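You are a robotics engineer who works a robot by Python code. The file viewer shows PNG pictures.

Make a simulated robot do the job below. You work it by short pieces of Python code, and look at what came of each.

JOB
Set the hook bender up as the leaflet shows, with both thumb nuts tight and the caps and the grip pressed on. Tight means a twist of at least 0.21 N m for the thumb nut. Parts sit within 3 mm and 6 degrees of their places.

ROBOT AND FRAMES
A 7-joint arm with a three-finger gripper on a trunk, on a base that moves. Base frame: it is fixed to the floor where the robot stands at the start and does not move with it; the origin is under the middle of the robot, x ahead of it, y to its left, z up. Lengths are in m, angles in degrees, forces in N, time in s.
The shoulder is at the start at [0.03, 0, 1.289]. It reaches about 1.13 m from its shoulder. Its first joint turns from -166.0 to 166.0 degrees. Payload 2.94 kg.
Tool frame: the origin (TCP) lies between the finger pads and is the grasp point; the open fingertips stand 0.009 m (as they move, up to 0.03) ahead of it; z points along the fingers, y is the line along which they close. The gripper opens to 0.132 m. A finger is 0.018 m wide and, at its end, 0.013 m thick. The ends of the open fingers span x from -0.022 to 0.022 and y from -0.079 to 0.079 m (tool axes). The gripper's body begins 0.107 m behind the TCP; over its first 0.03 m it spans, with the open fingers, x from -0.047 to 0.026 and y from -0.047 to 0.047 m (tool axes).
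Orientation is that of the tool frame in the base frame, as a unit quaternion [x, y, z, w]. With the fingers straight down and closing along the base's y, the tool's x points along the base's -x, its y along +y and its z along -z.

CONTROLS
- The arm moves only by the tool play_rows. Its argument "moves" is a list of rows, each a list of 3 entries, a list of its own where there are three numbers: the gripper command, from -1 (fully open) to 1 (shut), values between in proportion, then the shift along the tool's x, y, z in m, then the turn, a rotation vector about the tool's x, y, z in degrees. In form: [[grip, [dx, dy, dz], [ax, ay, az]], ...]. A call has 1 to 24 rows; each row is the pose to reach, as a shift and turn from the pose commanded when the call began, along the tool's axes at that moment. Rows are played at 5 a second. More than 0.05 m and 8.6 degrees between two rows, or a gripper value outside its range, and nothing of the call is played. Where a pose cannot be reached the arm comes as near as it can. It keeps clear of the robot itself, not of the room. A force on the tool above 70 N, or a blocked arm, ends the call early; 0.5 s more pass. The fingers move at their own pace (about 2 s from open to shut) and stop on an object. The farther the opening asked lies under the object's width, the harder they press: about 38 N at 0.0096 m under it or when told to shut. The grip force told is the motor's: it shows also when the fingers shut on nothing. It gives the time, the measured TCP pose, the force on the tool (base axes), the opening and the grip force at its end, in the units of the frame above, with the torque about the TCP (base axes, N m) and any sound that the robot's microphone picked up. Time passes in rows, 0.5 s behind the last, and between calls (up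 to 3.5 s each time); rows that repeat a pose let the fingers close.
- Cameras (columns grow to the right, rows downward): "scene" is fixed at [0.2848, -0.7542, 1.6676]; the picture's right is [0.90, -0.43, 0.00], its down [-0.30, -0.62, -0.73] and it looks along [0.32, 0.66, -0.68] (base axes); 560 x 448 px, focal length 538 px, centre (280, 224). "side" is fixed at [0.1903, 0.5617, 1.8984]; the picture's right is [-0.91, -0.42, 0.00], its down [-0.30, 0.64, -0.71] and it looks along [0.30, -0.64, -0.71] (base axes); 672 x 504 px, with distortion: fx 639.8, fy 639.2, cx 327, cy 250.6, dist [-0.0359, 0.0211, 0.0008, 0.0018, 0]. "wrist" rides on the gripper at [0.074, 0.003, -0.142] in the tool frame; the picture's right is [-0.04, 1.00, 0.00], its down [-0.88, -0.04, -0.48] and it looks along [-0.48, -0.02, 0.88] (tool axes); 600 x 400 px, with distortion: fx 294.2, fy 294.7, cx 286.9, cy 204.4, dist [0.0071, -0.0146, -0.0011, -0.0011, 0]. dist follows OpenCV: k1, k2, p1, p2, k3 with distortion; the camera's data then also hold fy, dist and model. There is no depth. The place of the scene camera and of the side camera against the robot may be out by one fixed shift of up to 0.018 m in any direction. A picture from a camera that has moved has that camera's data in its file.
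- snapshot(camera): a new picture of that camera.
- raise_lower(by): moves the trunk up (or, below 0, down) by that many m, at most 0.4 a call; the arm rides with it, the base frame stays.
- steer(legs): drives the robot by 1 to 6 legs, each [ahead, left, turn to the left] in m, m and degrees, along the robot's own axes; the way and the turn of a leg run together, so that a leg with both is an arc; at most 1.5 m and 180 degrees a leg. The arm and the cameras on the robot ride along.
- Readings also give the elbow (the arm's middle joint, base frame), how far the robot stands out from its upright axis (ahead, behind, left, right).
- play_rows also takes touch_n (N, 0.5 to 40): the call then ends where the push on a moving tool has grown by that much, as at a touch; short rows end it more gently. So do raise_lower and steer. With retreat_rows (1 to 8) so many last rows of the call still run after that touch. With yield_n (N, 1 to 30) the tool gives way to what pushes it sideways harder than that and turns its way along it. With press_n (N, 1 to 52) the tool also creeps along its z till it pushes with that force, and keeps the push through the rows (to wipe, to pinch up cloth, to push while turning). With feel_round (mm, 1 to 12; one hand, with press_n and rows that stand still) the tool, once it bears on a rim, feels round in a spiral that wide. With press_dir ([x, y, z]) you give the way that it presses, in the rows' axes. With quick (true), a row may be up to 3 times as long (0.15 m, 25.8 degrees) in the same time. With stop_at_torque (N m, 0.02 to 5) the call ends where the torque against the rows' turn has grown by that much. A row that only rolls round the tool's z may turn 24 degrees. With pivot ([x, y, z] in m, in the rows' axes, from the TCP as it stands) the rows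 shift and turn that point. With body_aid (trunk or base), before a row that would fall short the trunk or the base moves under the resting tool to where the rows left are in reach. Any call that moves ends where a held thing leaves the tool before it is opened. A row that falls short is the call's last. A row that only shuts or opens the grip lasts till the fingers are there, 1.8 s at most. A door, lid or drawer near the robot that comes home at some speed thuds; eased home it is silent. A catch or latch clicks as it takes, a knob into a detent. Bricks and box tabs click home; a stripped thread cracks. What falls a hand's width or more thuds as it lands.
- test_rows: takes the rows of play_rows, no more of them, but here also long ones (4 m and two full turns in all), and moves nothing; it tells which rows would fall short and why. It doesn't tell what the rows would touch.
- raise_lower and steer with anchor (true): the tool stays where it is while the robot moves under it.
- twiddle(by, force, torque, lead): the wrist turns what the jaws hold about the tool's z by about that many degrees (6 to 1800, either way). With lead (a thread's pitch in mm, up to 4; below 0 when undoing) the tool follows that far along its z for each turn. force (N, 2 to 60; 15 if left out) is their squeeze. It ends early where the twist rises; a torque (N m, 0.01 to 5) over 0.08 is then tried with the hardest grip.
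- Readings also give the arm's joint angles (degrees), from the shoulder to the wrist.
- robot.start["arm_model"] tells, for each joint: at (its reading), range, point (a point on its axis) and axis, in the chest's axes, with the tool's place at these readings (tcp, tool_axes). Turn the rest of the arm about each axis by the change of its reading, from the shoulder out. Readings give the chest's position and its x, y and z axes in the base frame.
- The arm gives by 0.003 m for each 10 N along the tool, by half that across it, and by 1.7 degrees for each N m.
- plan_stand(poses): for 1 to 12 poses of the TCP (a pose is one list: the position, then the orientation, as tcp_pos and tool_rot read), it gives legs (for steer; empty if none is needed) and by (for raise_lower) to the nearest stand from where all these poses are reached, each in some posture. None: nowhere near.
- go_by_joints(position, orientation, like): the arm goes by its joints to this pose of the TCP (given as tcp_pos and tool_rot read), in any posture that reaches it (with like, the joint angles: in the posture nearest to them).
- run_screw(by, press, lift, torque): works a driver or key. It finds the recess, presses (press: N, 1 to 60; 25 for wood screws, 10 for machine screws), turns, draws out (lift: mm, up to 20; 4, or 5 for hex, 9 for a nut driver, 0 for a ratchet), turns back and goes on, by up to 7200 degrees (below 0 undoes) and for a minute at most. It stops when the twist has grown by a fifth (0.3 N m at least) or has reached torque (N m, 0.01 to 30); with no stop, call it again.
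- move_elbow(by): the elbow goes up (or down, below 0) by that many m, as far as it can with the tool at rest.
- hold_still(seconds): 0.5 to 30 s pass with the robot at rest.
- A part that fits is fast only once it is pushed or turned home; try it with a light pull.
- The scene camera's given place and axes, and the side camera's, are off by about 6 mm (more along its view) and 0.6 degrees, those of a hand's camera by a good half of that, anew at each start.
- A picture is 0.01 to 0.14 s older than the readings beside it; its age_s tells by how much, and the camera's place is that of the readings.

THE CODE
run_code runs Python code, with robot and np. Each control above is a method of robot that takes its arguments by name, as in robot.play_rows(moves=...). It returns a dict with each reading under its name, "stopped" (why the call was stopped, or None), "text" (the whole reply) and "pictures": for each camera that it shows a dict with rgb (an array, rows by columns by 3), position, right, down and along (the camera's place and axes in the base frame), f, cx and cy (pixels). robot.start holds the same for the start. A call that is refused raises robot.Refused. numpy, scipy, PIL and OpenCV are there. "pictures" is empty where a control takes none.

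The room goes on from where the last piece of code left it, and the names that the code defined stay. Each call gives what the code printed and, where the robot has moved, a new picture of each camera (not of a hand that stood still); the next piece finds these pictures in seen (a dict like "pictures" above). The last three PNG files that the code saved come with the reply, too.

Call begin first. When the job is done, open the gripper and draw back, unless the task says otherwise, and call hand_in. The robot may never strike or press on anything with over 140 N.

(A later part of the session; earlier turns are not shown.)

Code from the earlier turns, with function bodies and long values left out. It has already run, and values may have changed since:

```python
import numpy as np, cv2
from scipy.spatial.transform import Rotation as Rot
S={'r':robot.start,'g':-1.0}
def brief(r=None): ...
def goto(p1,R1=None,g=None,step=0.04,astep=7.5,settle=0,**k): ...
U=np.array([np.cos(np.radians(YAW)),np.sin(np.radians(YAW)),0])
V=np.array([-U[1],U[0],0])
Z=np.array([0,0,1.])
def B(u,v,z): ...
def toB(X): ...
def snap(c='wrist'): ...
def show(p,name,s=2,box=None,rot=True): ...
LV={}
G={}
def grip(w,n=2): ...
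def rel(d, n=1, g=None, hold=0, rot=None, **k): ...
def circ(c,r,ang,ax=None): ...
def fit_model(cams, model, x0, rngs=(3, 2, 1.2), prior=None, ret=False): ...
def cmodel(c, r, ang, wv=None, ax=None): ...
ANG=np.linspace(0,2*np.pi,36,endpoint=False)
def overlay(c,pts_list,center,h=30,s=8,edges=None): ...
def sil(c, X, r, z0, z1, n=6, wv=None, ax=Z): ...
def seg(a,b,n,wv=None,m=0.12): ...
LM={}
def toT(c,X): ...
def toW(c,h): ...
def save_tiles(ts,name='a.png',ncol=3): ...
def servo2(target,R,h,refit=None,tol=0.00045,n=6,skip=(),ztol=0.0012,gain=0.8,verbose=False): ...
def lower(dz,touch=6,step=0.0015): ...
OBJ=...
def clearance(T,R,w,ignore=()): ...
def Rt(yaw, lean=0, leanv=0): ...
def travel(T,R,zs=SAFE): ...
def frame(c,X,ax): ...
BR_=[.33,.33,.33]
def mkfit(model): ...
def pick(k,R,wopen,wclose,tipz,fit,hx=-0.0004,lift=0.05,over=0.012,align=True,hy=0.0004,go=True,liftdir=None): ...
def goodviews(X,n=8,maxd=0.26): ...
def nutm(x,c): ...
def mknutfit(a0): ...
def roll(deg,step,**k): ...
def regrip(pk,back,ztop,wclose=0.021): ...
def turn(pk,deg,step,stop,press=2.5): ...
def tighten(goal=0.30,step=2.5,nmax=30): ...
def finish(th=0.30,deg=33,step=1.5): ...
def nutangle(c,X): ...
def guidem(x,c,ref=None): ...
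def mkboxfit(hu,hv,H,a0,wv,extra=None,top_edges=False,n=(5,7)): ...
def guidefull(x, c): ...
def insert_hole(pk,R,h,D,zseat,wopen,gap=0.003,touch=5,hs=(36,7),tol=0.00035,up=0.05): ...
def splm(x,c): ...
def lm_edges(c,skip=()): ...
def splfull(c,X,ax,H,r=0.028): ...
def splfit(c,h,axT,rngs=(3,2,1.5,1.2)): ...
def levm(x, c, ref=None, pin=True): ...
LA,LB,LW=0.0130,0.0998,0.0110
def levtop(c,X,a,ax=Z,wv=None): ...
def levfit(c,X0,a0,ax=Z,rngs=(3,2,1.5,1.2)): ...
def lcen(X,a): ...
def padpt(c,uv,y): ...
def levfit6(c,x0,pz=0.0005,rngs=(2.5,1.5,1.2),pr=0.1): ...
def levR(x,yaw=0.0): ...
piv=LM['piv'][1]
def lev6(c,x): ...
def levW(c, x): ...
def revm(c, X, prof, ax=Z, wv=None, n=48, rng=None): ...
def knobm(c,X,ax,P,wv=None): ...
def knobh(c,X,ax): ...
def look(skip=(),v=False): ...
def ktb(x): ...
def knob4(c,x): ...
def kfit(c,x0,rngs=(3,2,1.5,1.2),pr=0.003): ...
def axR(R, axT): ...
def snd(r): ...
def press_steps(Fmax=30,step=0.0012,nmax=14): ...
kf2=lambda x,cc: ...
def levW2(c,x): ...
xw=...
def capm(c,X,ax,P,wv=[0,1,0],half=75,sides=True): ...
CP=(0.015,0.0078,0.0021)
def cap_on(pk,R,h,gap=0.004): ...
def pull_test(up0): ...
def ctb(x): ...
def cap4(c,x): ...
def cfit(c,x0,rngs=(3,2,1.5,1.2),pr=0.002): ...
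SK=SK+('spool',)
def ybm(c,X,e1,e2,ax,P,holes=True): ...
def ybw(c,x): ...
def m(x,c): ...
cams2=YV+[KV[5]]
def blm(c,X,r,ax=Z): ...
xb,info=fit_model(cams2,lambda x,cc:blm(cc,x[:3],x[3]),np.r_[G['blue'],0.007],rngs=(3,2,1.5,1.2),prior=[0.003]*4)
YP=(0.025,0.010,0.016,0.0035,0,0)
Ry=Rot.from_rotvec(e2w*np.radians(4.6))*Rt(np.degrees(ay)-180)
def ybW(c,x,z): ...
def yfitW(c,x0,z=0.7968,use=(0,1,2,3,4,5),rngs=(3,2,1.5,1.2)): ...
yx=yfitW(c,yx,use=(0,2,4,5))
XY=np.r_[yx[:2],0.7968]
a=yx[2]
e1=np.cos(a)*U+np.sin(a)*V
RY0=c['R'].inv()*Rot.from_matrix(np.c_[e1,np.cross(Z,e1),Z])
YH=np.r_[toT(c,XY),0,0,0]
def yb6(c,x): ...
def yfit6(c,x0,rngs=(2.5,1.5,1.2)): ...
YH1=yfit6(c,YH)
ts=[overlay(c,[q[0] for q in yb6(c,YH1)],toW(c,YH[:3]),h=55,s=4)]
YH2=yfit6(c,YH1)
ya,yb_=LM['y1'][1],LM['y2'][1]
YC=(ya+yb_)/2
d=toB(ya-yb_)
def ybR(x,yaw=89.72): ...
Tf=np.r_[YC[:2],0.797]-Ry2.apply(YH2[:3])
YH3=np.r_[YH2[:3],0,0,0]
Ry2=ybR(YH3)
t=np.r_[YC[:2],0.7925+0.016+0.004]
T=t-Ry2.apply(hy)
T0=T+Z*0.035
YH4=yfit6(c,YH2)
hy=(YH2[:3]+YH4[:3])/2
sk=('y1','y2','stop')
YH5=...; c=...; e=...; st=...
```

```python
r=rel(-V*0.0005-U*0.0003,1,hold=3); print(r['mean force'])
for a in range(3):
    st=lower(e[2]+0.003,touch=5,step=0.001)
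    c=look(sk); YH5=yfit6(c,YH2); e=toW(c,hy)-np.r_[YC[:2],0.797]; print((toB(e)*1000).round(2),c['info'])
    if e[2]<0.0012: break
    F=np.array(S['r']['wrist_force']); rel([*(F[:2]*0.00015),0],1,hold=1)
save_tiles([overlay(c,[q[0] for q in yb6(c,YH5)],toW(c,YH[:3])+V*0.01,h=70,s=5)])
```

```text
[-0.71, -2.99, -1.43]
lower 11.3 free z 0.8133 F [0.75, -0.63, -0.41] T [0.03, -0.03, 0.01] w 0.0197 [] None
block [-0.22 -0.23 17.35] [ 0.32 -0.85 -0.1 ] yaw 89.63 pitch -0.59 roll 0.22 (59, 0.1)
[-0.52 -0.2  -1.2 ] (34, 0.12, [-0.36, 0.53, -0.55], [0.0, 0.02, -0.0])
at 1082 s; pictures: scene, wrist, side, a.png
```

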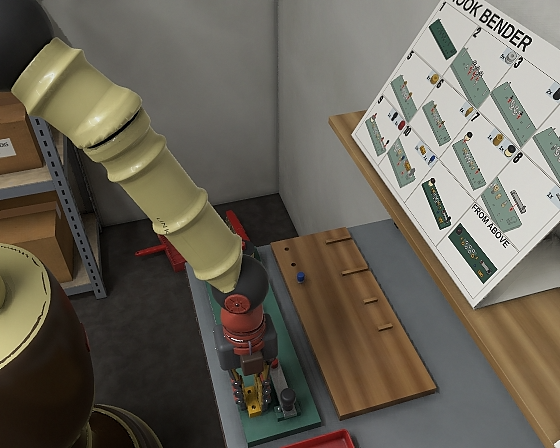

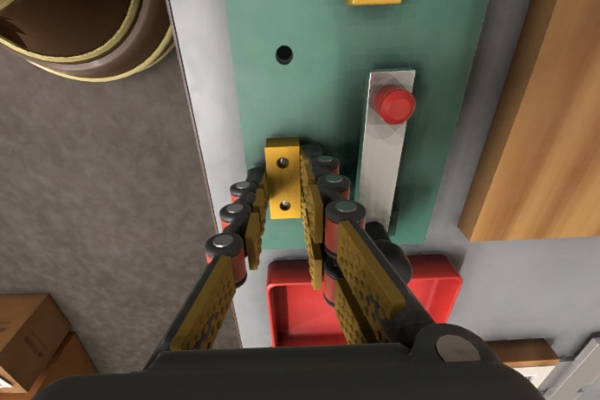

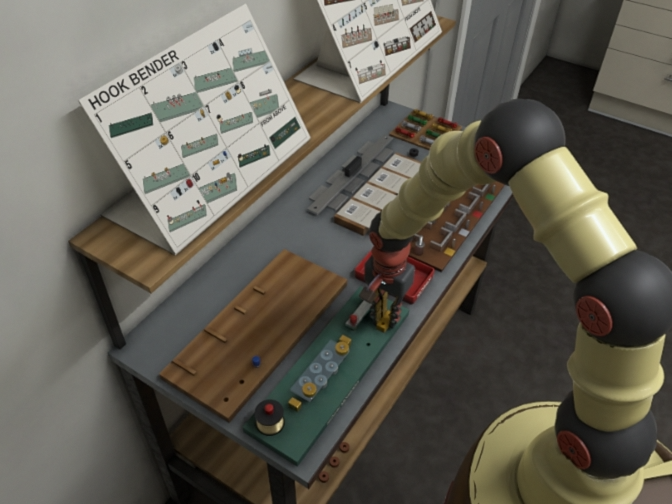

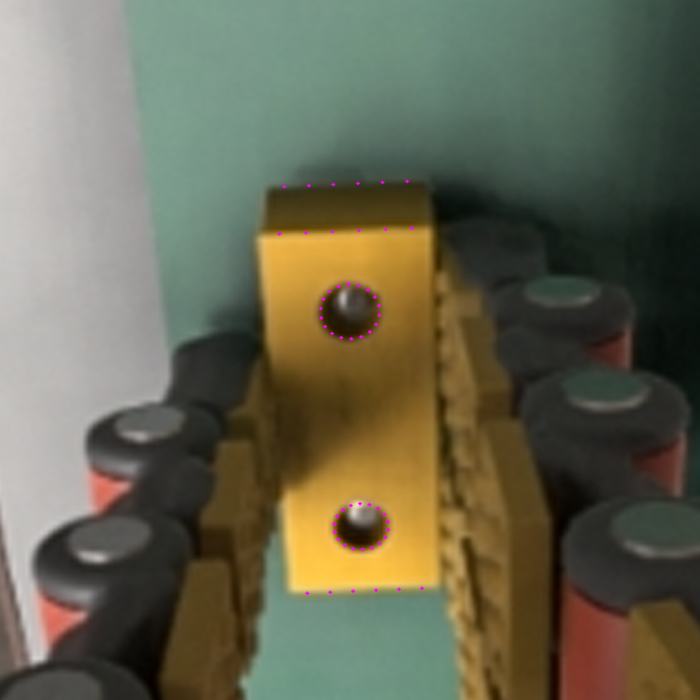

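```python
tot=press_steps(5,step=0.001,nmax=4)
rel([0,0,0.001],1,hold=1)
grip(0.028,3); r=rel(Z*0.07-U*0.003,10,hold=2,touch_n=5); brief()
c=look(sk); yx=yfitW(c,np.r_[YC[:2],np.radians(89.7)],z=0.797); print(toB(YC))
save_tiles([overlay(c,[q[0] for q in ybW(c,yx,0.797)],np.r_[YC[:2],0.797],h=60,s=5)])
SK=SK+('y1','y2')
for i,vv in enumerate((-0.22,-0.235,-0.25)): OBJ['YB%d'%i]=(np.array([0.483,vv]),0.0142,0.7975)
```

```text
cmd -1.0 z 0.8132 F [-1.01, -1.29, 1.65] T [-0.09, 0.02, -0.03] w 0.0197 [] None
cmd -2.0 z 0.8132 F [-1.26, 1.03, 7.66] T [-0.07, 0.08, -0.03] w 0.0197 [] None
t=1089.2 p [ 0.4417 -0.3025  0.8802] z [-0.014 -0.078 -0.997] yaw -98.4 F [0.0, 0.6, 0.1] T [0.0, -0.05, 0.01] w 0.0285 0.1 stop None
block [ 0.4837 -0.2341  0.797 ] 89.79 (74, 0.13)
[ 0.4831 -0.2349  0.7925]
at 1089 s; pictures: scene, wrist, side, a.png
```

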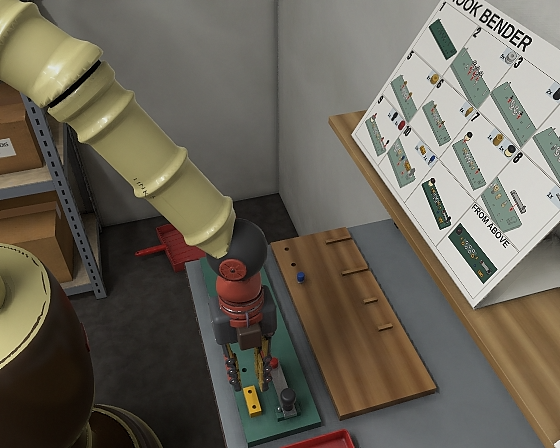

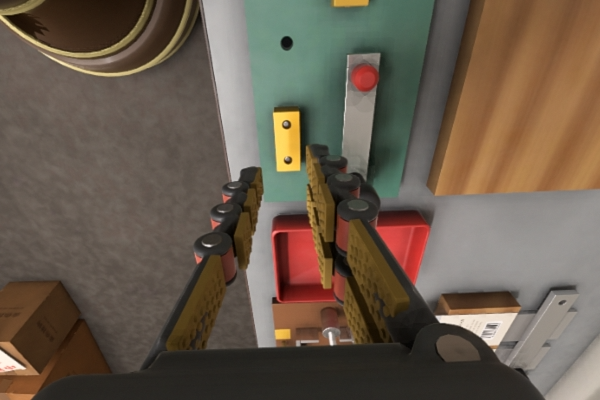

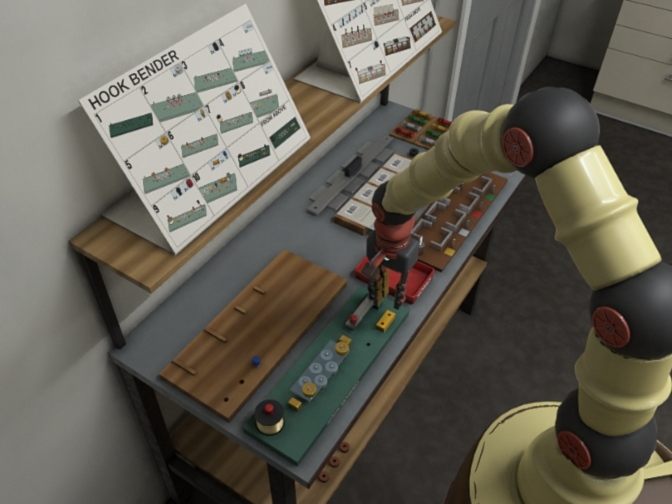

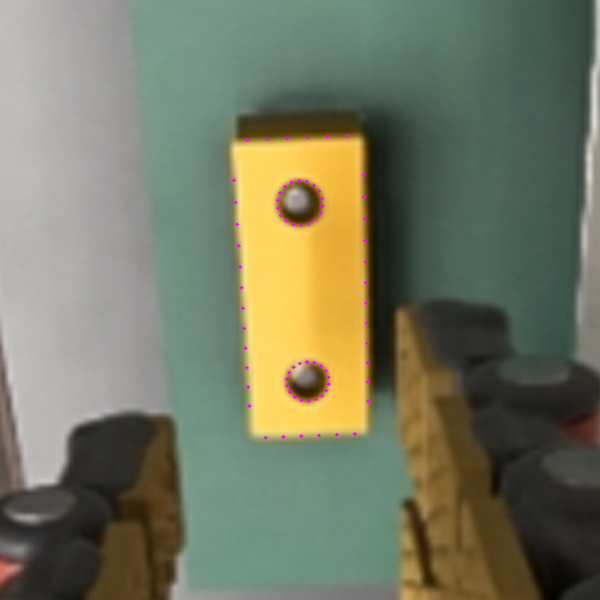

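```python
def blm(c,X,r,ax=Z,wv=None,half=85,sides=True):
    e=frame(c,X,ax); o=[cmodel(X-ax*0.0008,r,np.radians(np.linspace(-half,half,17)),wv,e)]
    if sides: o+=sil(c,X,r,-0.012,-0.002,4,wv,ax)
    return o
BL2=[0.3,0,-0.9]
xb,info=fit_model(cams2,lambda x,cc:blm(cc,x[:3],x[3],wv=BL2),np.r_[xb[:3],0.008],rngs=(2,1.5,1.2),prior=[0.003]*4); print(toB(xb[:3]),xb[3],info)
G['blue']=xb[:3].copy(); RB=xb[3]
bf=mkfit(lambda c,X,ax:blm(c,X,RB,ax,BL2,half=65,sides=False))
hb=pick('blue',Rt(0,0),0.030,0.007,0.7885,bf,lift=0)
ts=S['ts']
```

```text
[0.6542 0.0091 0.8028] 0.007709950178307166 (118, 0.22)
clear ['70.2', 'bat2', '8.0'] ball 54.2 56.9
seen [0.6539 0.0086 0.8028] (19, 0.11)
servo end 1 [ 0.61 -0.12  1.13] h [-0.4   0.4  14.25] [-0.12 -0.03  0.14] (0, 0)
down [-0.08 -0.84 -1.27] (19, 0.11)
down [-0.62 -0.2   0.07] (19, 0.07)
t=1100.2 p [ 0.6484 -0.0862  0.8169] z [ 0.  0. -1.] yaw -8.5 F [-0.4, 0.8, 0.0] T [0.01, -0.02, -0.02] w 0.0148 22.5 stop None
held [-0.28  0.57 14.72] (19, 0.12)
at 1100 s; pictures: scene, wrist, side, a.png
```

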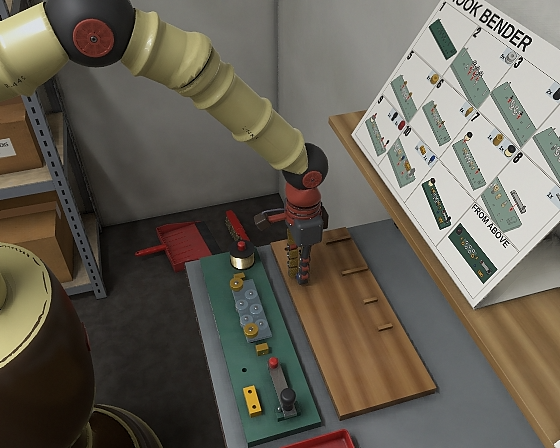

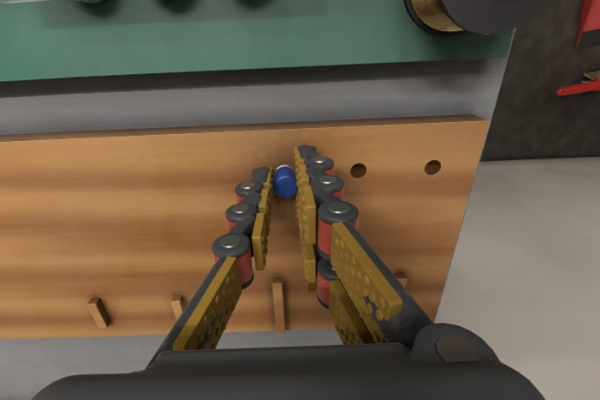

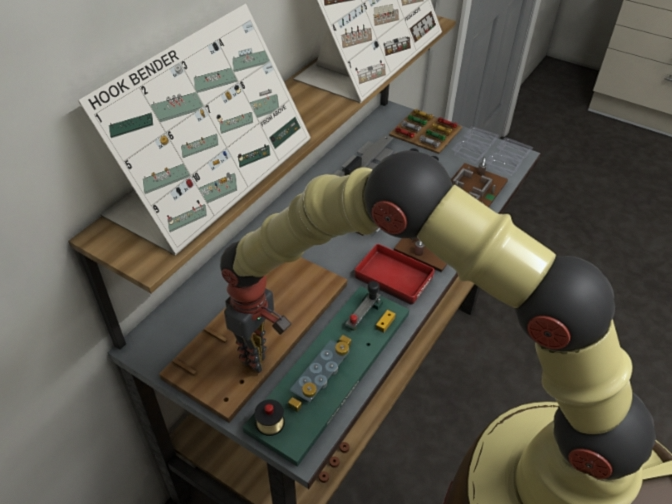

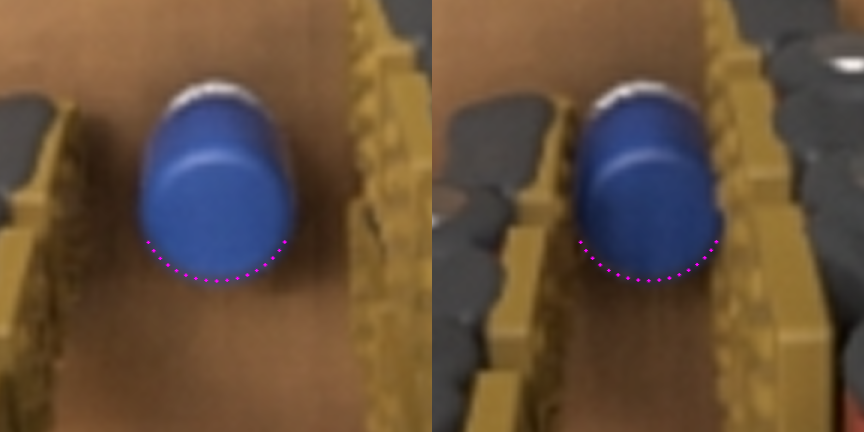

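```python
r=rel(Z*0.042,14,hold=2,touch_n=8); brief(); print(snd(r))
c=look(); X,info=bf(c,toW(c,hb),c['R'].apply(S['axT']),rngs=(2.5,1.5,1.2)); hb2=toT(c,X); print((hb2*1000).round(2),info)
OBJ.pop('blue',None)
ps=snap('scene'); pd=snap('side')
ts=[overlay(c,[q[0] for q in bf.model(c,X,Z)],X-Z*0.015,h=36,s=7)]
for p in (ps,pd): ts.append(overlay(p,[X[None],(X-Z*0.0225)[None],(X-Z*0.04)[None]],X-Z*0.02,h=21,s=12))
save_tiles(ts)
```

```text
t=1103.6 p [ 0.6488 -0.0878  0.8592] z [-0.    -0.002 -1.   ] yaw -8.5 F [0.1, 0.1, 0.4] T [-0.01, -0.01, -0.02] w 0.0148 22.1 stop None
[]
[ 0.65  0.97 14.72] (18, 0.13)
at 1104 s; pictures: scene, wrist, side, a.png
```

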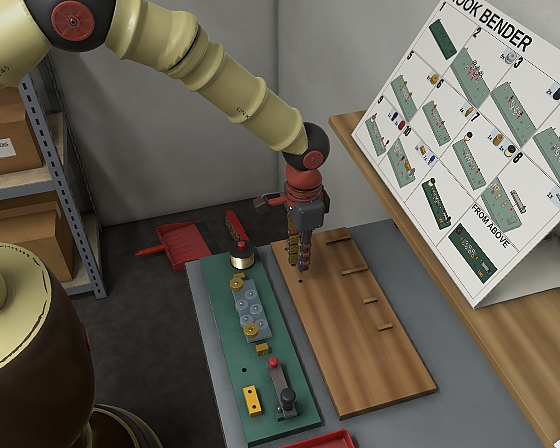

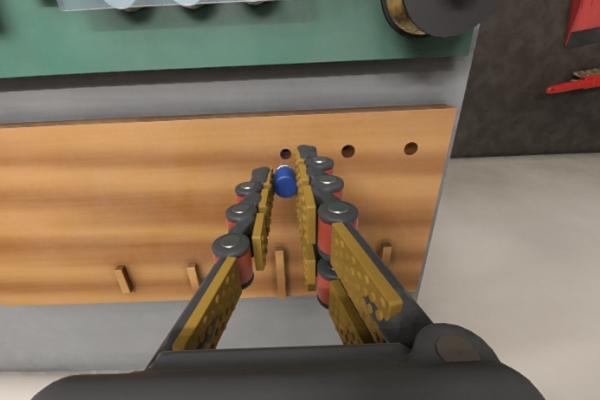

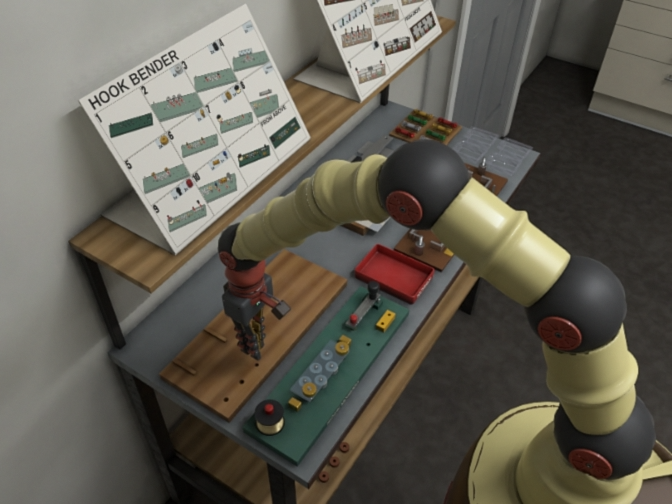

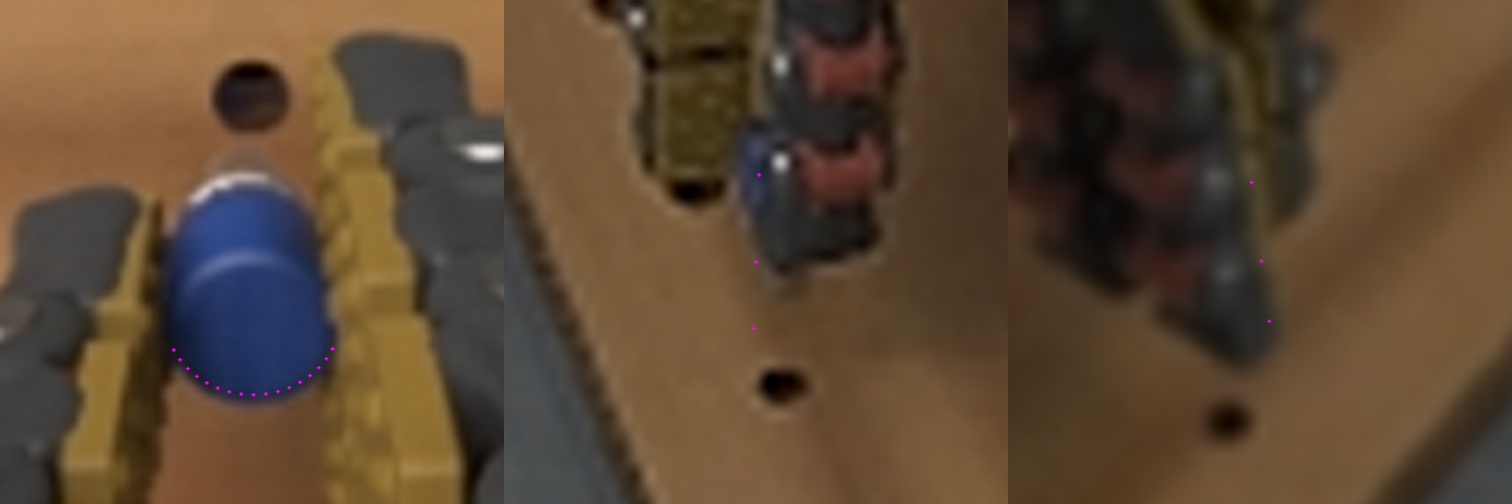

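```python
hole=LM['rnd'][1]; D=0.0395; hb=np.array([-0.0002,0.0007,0.0147]); R0_=Rt(0,0)
t=hole+Z*(D+0.012); T=t-R0_.apply(hb)
print([clearance(np.r_[hole[:2],0.8035]-R0_.apply(hb)+Z*d,R0_,0.028) for d in (0,0.02)])
travel(T+U*0.008,R0_,zs=0.91); brief()
c=look(('rnd',),v=True)
x,info=fit_model([c],lambda x,cc:[cmodel(np.r_[x,hole[2]],0.0045,ANG,BR_)],hole[:2],rngs=(2,1.5,1.2),prior=[0.002,0.002]); print('hole',(toB(np.r_[x,hole[2]]-hole)*1000).round(2),info)
X=toW(c,hb); axw=c['R'].apply([0,0,-1.])
mod=[q[0] for q in bf.model(c,X,axw)]+[circ(X-axw*D,0.0035,np.radians(np.linspace(100,260,9))),circ(X-axw*0.0225,0.007,np.radians(np.linspace(120,240,9))),circ(hole,0.0045,ANG[::2])]
save_tiles([overlay(c,mod,X-Z*0.025,h=32,s=9),overlay(c,[],X-Z*0.025,h=32,s=9)])
```

```text
[(np.float64(8.3), 'GR', np.float64(9.2)), (np.float64(9.7), 'GR', np.float64(29.2))]
t=1108.7 p [ 0.4634 -0.2352  0.8465] z [ 0.  0. -1.] yaw -8.6 F [-0.1, 0.2, -0.1] T [0.0, -0.03, 0.02] w 0.0148 21.8 stop None
(99, 0.18, [0.03, 0.31, 0.04], [0.08, -0.04, -0.04]) ['GL', 'NL', 'NR', 'plate', 'stop']
hole [ 0.04 -0.16  0.  ] (38, 0.04)
at 1109 s; pictures: scene, wrist, side, a.png
```

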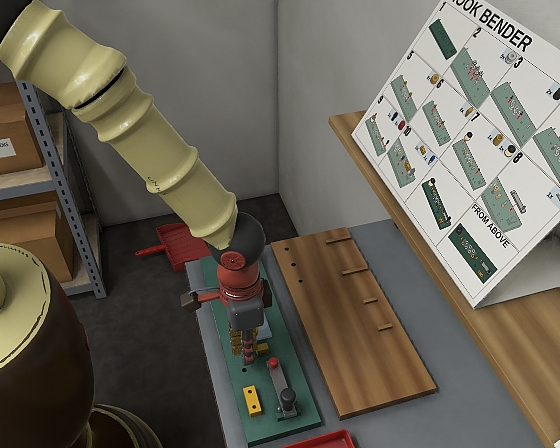

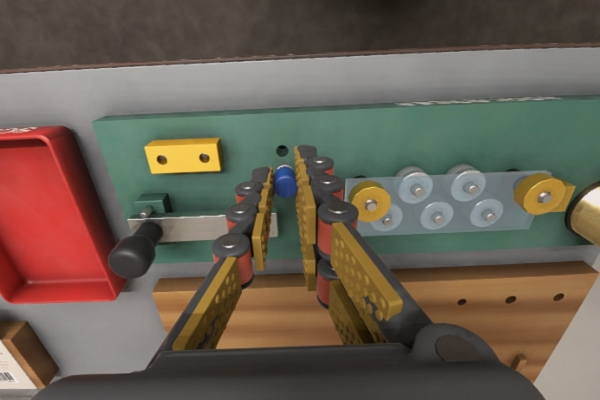

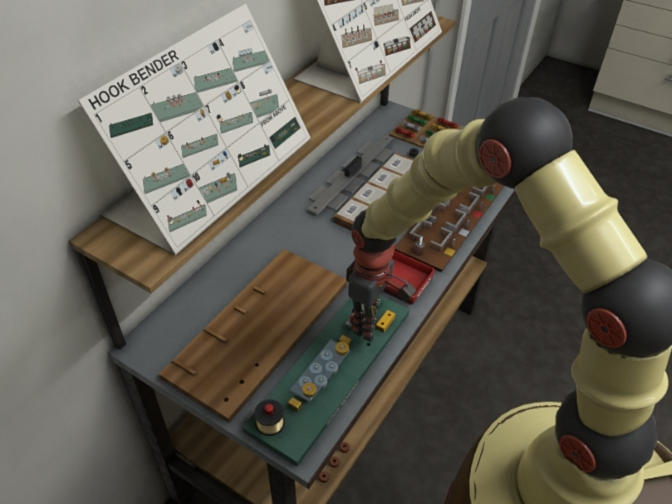

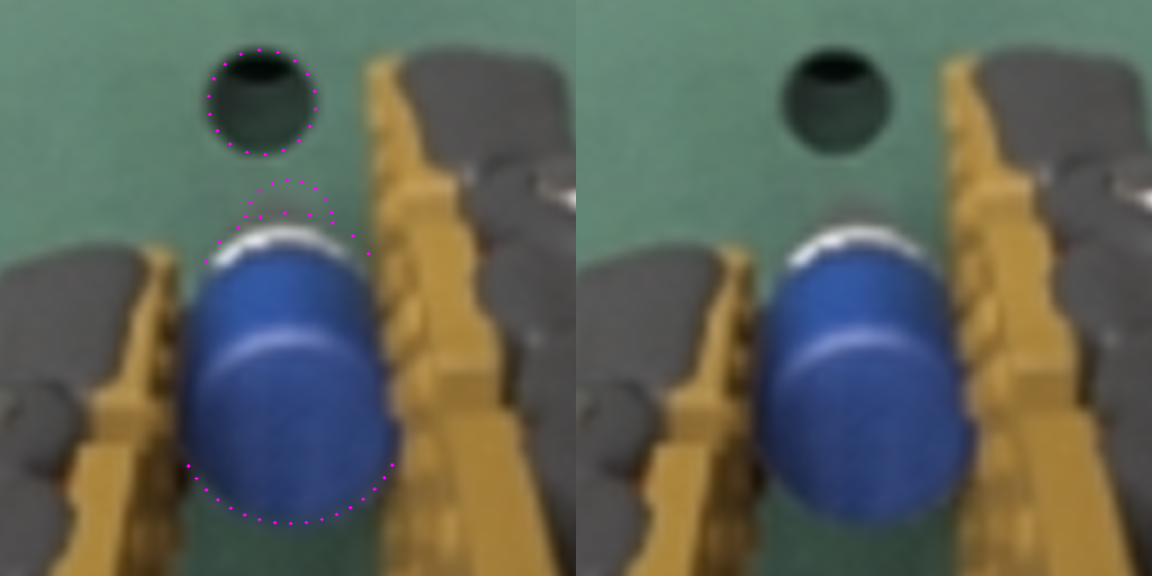

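```python
hb=np.array([-0.0002,0.0005,0.0147])
rel(hole+Z*(D+0.006)-toW(c,hb),3,hold=2,touch_n=4)
c=insert_hole('rnd',R0_,hb,D,0.8034,0.028,gap=0.003,touch=4,up=0.06)
brief(); X,info=bf(c,np.r_[hole[:2],0.8034]); print(toB(X),info)
```

```text
servo end 2 [ 0.05 -0.11 -0.02] h [-0.2  0.5 14.7] [-0.13  0.12  0.25] (92, 0.21)
lower 8.0 free z 0.8319 F [-0.17, 1.21, 0.58] T [0.07, 0.01, 0.03] w 0.0148 [] None
entered [ 0.18 -0.29 35.08]
lower 15.6 touch z 0.8164 F [0.1, 1.5, -0.6] T [0.08, -0.03, 0.0] w 0.0148 [] stopped in row 15: the force on the tool changed by as much as was asked; the commanded pose now lies on the row's line, as far along as the tool got
seat [ 0.4866 -0.1653  0.8025] [ 0.07 -0.28 21.53]
t=1121.8 p [ 0.4563 -0.2364  0.8786] z [-0.002  0.002 -1.   ] yaw -8.6 F [0.4, -0.3, 0.4] T [0.02, -0.01, -0.01] w 0.028 0.0 stop None
[ 0.4861 -0.165   0.8034] (19, 0.12)
at 1122 s; pictures: scene, wrist, side, a.png
```

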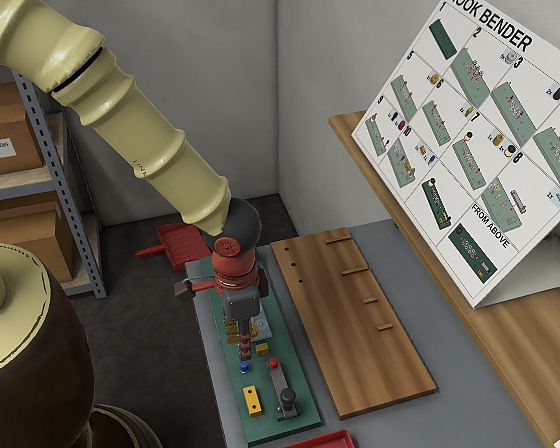

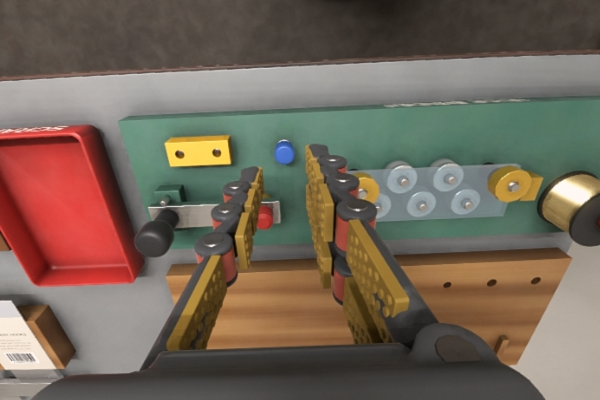

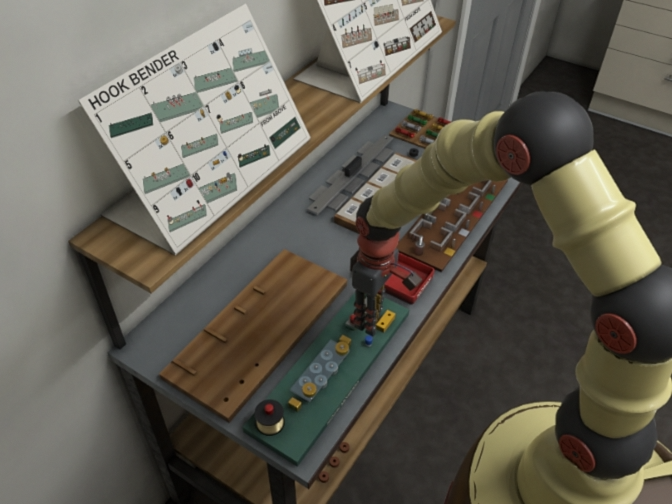

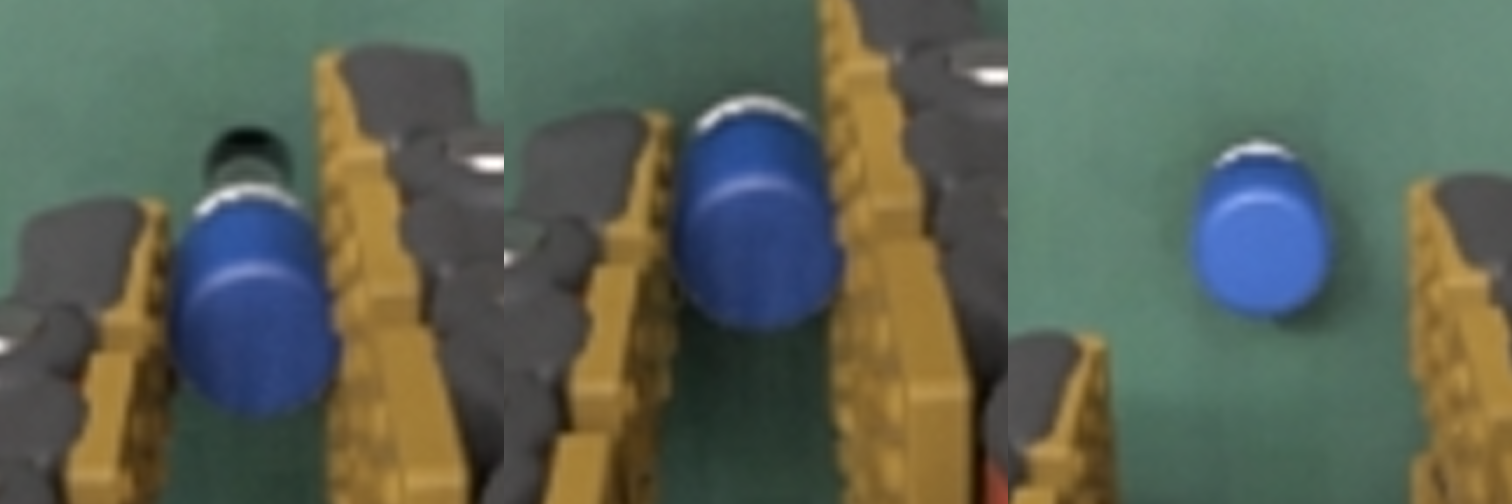

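```python
SK=SK+('rnd',)
rel(Z*0.05,4); grip(0.11,4)
FV=[]
for (u_,v_,z_,yw,ln) in [(0.60,-0.09,0.96,0,0),(0.44,-0.20,0.93,0,28),(0.44,0.01,0.93,0,28)]:
    T=B(u_,v_,z_); R=Rt(yw,ln)
    r=goto(T,R,settle=3); c=look(); print(c['info'],c['used'],r['stopped']); FV.append(c)
show(FV[0],'a.png',3,box=(40,0,540,200))
show(FV[1],'b.png',3,box=(60,0,560,250))
show(FV[2],'c.png',3,box=(60,0,560,250))
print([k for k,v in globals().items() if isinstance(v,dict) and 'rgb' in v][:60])
```

```text
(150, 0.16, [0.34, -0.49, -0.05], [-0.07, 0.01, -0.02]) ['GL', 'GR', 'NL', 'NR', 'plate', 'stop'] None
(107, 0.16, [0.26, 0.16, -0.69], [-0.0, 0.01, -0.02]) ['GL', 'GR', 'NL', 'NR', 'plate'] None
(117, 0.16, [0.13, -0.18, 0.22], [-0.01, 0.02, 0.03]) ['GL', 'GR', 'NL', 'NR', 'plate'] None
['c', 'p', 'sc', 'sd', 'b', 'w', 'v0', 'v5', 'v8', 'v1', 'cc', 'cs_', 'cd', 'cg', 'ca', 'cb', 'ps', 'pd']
at 1131 s; pictures: scene, wrist, side, a.png, b.png, c.png
```

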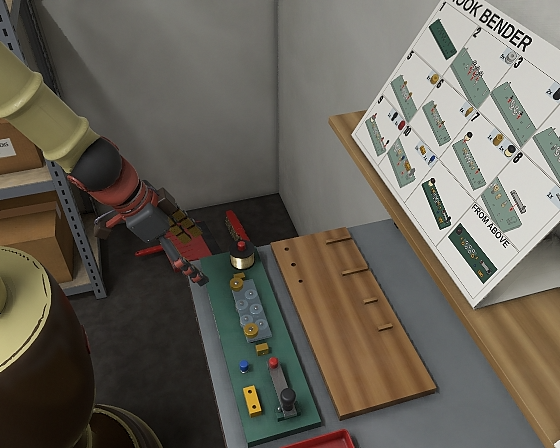

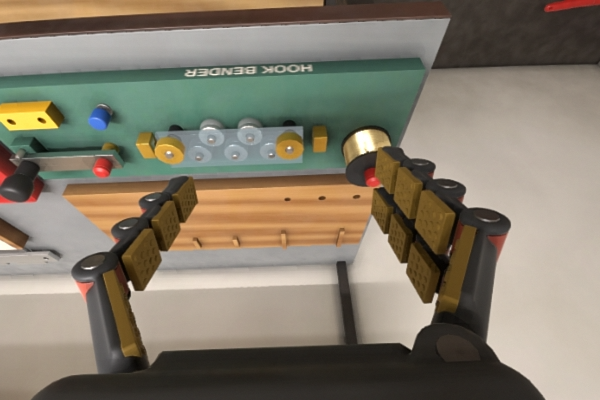

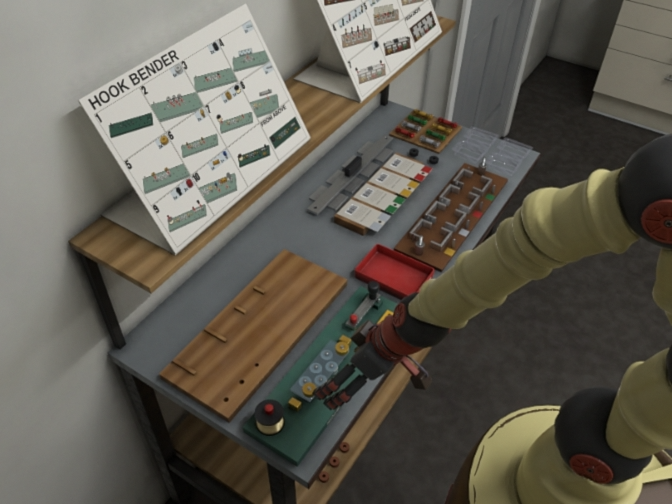

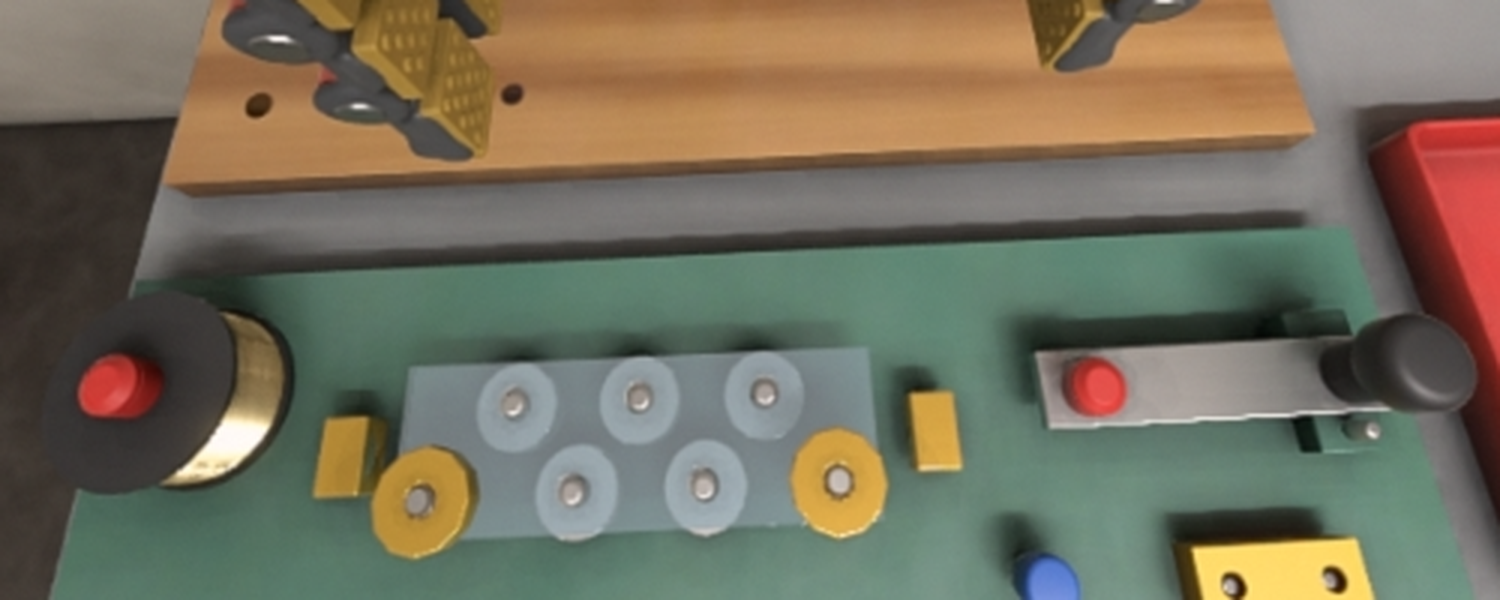

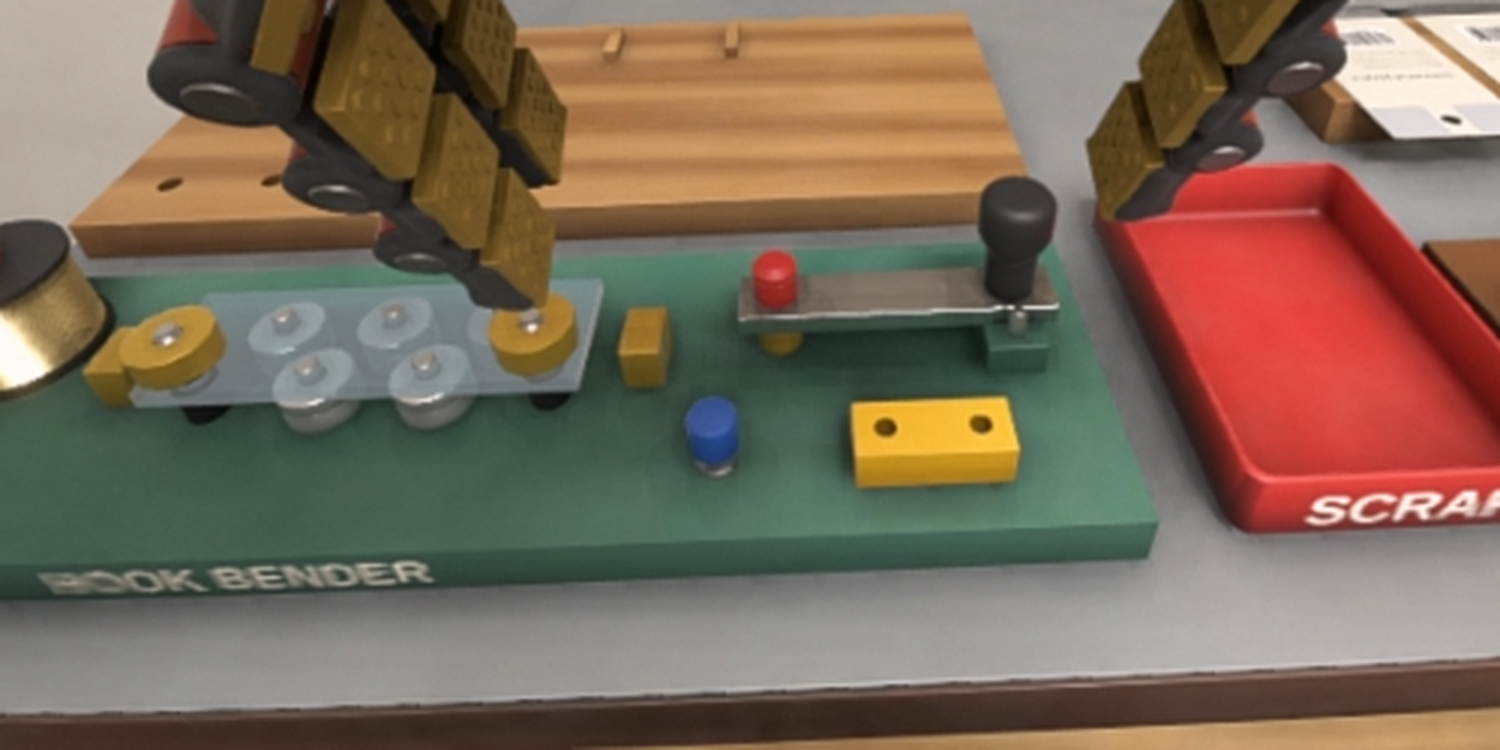

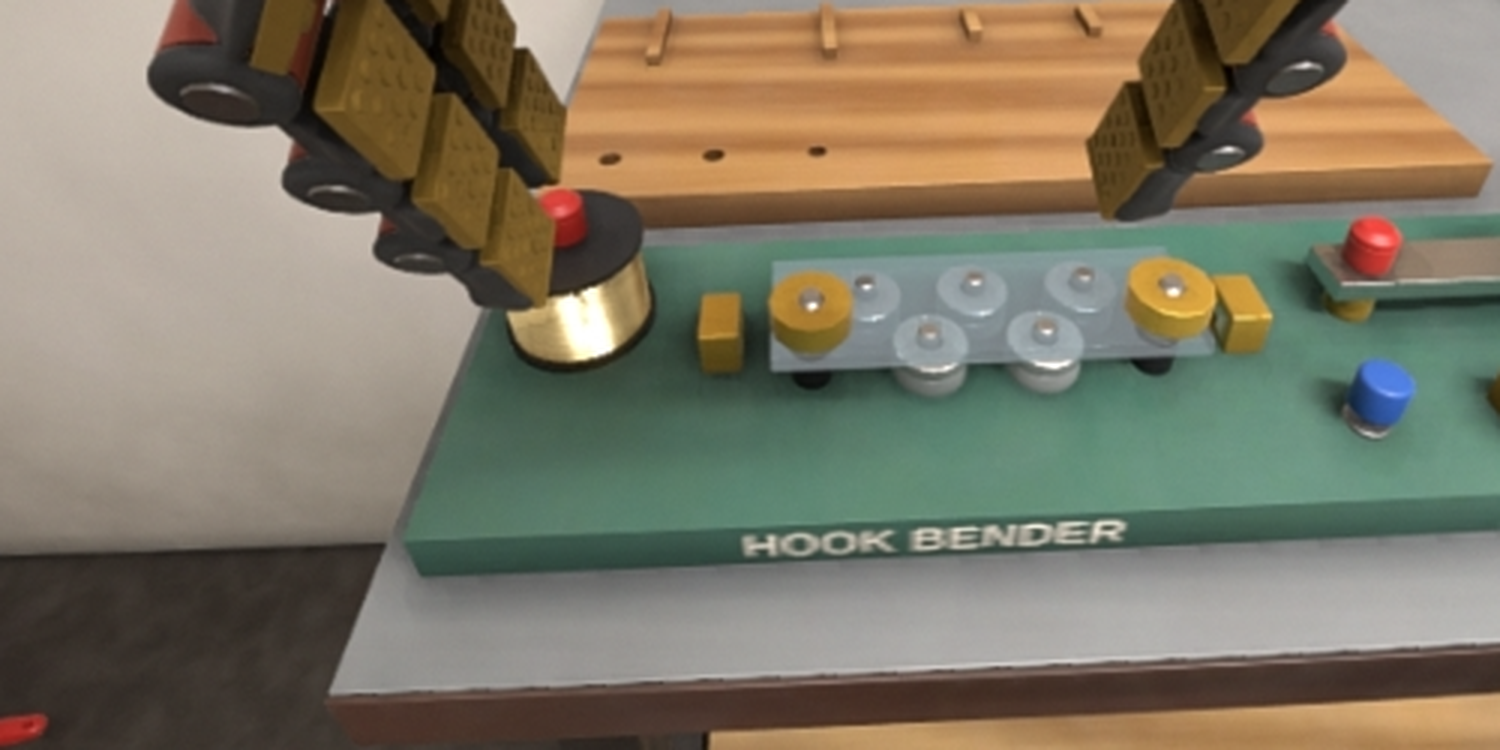

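```python
found=[]
def scan(name,v,d=0):
    if isinstance(v,dict):
        if 'rgb' in v and 'position' in v:
            if v['rgb'].shape[:2]==(400,600) and v['position'][2]>1.15 and v['along'][2]>-0.85: found.append((name,v))
        elif d<3:
            for k,x in list(v.items()): scan(name+'[%r]'%k,x,d+1)
    elif isinstance(v,(list,tuple)) and d<3 and len(v)<200:
        for i,x in enumerate(v): scan(name+'[%d]'%i,x,d+1)
for k,v in list(globals().items()):
    if not k.startswith('_') and k not in('found',): scan(k,v)
print([(n,toB(np.array(v['position'])).round(2),np.round(v['along'],2)) for n,v in found])
c=FV[0]
xw,info=fit_model([c],lambda x,cc:[seg(*q,14,None,0.05) for q in [(np.r_[x[:2],0.803]+s*LW*(np.cos(x[2])*U+np.sin(x[2])*V)+(-0.068)*(np.cos(x[2])*V-np.sin(x[2])*U),np.r_[x[:2],0.803]+s*LW*(np.cos(x[2])*U+np.sin(x[2])*V)+0.012*(np.cos(x[2])*V-np.sin(x[2])*U)) for s in (1,-1)]],np.r_[piv[:2],0],rngs=(2,1.5,1.2),prior=[0.002,0.002,0.03]); print('lever',toB(np.r_[xw[:2],0.803]),np.degrees(xw[2]),info)
x,info=fit_model([FV[0],FV[1]],kf2,B(0.538,-0.269,0.844),rngs=(3,2,1.5),prior=[0.003,0.003,0.003]); print('grip',toB(x),info)
x,info=fit_model(FV,lambda x,cc:blm(cc,x,RB,wv=BL2),np.r_[hole[:2],0.8034],rngs=(2,1.5,1.2),prior=[0.003]*3); print('blue',toB(x),info)
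x,info=fit_model(FV,lambda x,cc:capm(cc,x,Z,CP,[-0.5,0.7,0.3]),np.r_[piv[:2],0.818],rngs=(2,1.5,1.2),prior=[0.003]*3); print('cap',toB(x),info)
```

```text
Traceback (most recent call last):
  File "code135", line 11, in <module>
    if not k.startswith('_') and k not in('found',): scan(k,v)
                                                     ~~~~^^^^^
  File "code135", line 7, in scan
    for k,x in list(v.items()): scan(name+'[%r]'%k,x,d+1)
                                          ~~~~~~^~
TypeError: not all arguments converted during string formatting
at 1131 s; pictures: none, as the robot has not moved
```

```python
found=[]
def scan(name,v,d=0):
    if isinstance(v,dict):
        if 'rgb' in v and 'position' in v:
            if v['rgb'].shape[:2]==(400,600) and v['position'][2]>1.15 and v['along'][2]>-0.85: found.append((name,v))
        elif d<3:
            for k,x in list(v.items()): scan(name+'['+repr(k)+']',x,d+1)
    elif isinstance(v,(list,tuple)) and d<3 and len(v)<200:
        for i,x in enumerate(v): scan(name+'[%d]'%i,x,d+1)
for k,v in list(globals().items()):
    if not k.startswith('_') and k not in('found',): scan(k,v)
print([(n,toB(np.array(v['position'])).round(2),np.round(v['along'],2)) for n,v in found])
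c=FV[0]
def lv2(x,cc):
    X=np.r_[x[:2],0.803]; e1=np.cos(x[2])*U+np.sin(x[2])*V; e2=np.cross(Z,e1)
    return [seg(X+s*LW*e1-0.068*e2,X+s*LW*e1+0.012*e2,14,None,0.05) for s in (1,-1)]
xw,info=fit_model([c],lv2,np.r_[piv[:2],0],rngs=(2,1.5,1.2),prior=[0.002,0.002,0.03]); print('lever',toB(np.r_[xw[:2],0.803]),np.degrees(xw[2]),info)
x,info=fit_model([FV[0],FV[1]],kf2,B(0.538,-0.269,0.844),rngs=(3,2,1.5),prior=[0.003,0.003,0.003]); print('grip',toB(x),info)
x,info=fit_model(FV,lambda x,cc:blm(cc,x,RB,wv=BL2),np.r_[hole[:2],0.8034],rngs=(2,1.5,1.2),prior=[0.003]*3); print('blue',toB(x),info)
x,info=fit_model(FV,lambda x,cc:capm(cc,x,Z,CP,[-0.5,0.7,0.3]),np.r_[piv[:2],0.818],rngs=(2,1.5,1.2),prior=[0.003]*3); print('cap',toB(x),info)
```

```text
[('v[(0, 1)]', array([ 0.7 , -0.09,  1.39]), array([ 0.86, -0.15, -0.5 ])), ('v[(0, 0)]', array([0.7 , 0.01, 1.4 ]), array([ 0.85, -0.15, -0.5 ])), ('v[(1, 0)]', array([0.66, 0.01, 1.32]), array([ 0.86, -0.15, -0.5 ])), ('v[(1, 1)]', array([ 0.66, -0.09,  1.32]), array([ 0.85, -0.15, -0.51])), ('v[(0, 2)]', array([ 0.71, -0.19,  1.4 ]), array([ 0.85, -0.14, -0.5 ])), ('v[(0, 3)]', array([ 0.7 , -0.29,  1.39]), array([ 0.85, -0.15, -0.5 ])), ('v[(1, 3)]', array([ 0.66, -0.3 ,  1.32]), array([ 0.85, -0.15, -0.5 ])), ('v[(1, 2)]', array([ 0.66, -0.2 ,  1.32]), array([ 0.85, -0.14, -0.5 ])), ('v[(2, 3)]', array([ 0.62, -0.29,  1.24]), array([ 0.85, -0.15, -0.5 ])), ('v[(2, 2)]', array([ 0.62, -0.19,  1.24]), array([ 0.85, -0.15, -0.5 ])), ('v[(2, 1)]', array([ 0.62, -0.09,  1.24]), array([ 0.85, -0.14, -0.5 ])), ('v[(2, 0)]', array([0.62, 0.01, 1.24]), array([ 0.85, -0.15, -0.5 ])), ('b', array([0.66, 0.01, 1.32]), array([ 0.86, -0.14, -0.5 ])), ('LV[(0, 1)]', array([ 0.7 , -0.09,  1.39]), array([ 0.86, -0.15, -0.5 ])), ('LV[(0, 0)]',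 array([0.7 , 0.01, 1.4 ]), array([ 0.85, -0.15, -0.5 ])), ('LV[(1, 0)]', array([0.66, 0.01, 1.32]), array([ 0.86, -0.15, -0.5 ])), ('LV[(1, 1)]', array([ 0.66, -0.09,  1.32]), array([ 0.85, -0.15, -0.51])), ('LV[(0, 2)]', array([ 0.71, -0.19,  1.4 ]), array([ 0.85, -0.14, -0.5 ])), ('LV[(0, 3)]', array([ 0.7 , -0.29,  1.39]), array([ 0.85, -0.15, -0.5 ])), ('LV[(1, 3)]', array([ 0.66, -0.3 ,  1.32]), array([ 0.85, -0.15, -0.5 ])), ('LV[(1, 2)]', array([ 0.66, -0.2 ,  1.32]), array([ 0.85, -0.14, -0.5 ])), ('LV[(2, 3)]', array([ 0.62, -0.29,  1.24]), array([ 0.85, -0.15, -0.5 ])), ('LV[(2, 2)]', array([ 0.62, -0.19,  1.24]), array([ 0.85, -0.15, -0.5 ])), ('LV[(2, 1)]', array([ 0.62, -0.09,  1.24]), array([ 0.85, -0.14, -0.5 ])), ('LV[(2, 0)]', array([0.62, 0.01, 1.24]), array([ 0.85, -0.15, -0.5 ]))]
lever [ 0.5379 -0.1852  0.803 ] -0.10557857051110814 (31, 0.1)
grip [ 0.538  -0.2688  0.8445] (78, 0.16)
blue [ 0.4864 -0.1652  0.8032] (59, 0.2)
cap [ 0.5375 -0.1852  0.8199] (109, 0.19)
at 1131 s; pictures: none, as the robot has not moved
```

```python
goto(B(0.40,-0.05,1.02),Rt(0,15),g=-1,settle=4); brief()
show(LV[(2,3)],'a.png',2.5); show(LV[(2,2)],'b.png',2.5); show(LV[(2,1)],'c.png',2.5)
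```

```text
t=1134.0 p [ 0.3904 -0.1074  1.021 ] z [ 0.253 -0.041 -0.966] yaw -8.6 F [-0.8, 0.3, 0.6] T [-0.05, 0.04, -0.02] w 0.1317 0.0 stop None
at 1134 s; pictures: scene, wrist, side, a.png, b.png, c.png
```

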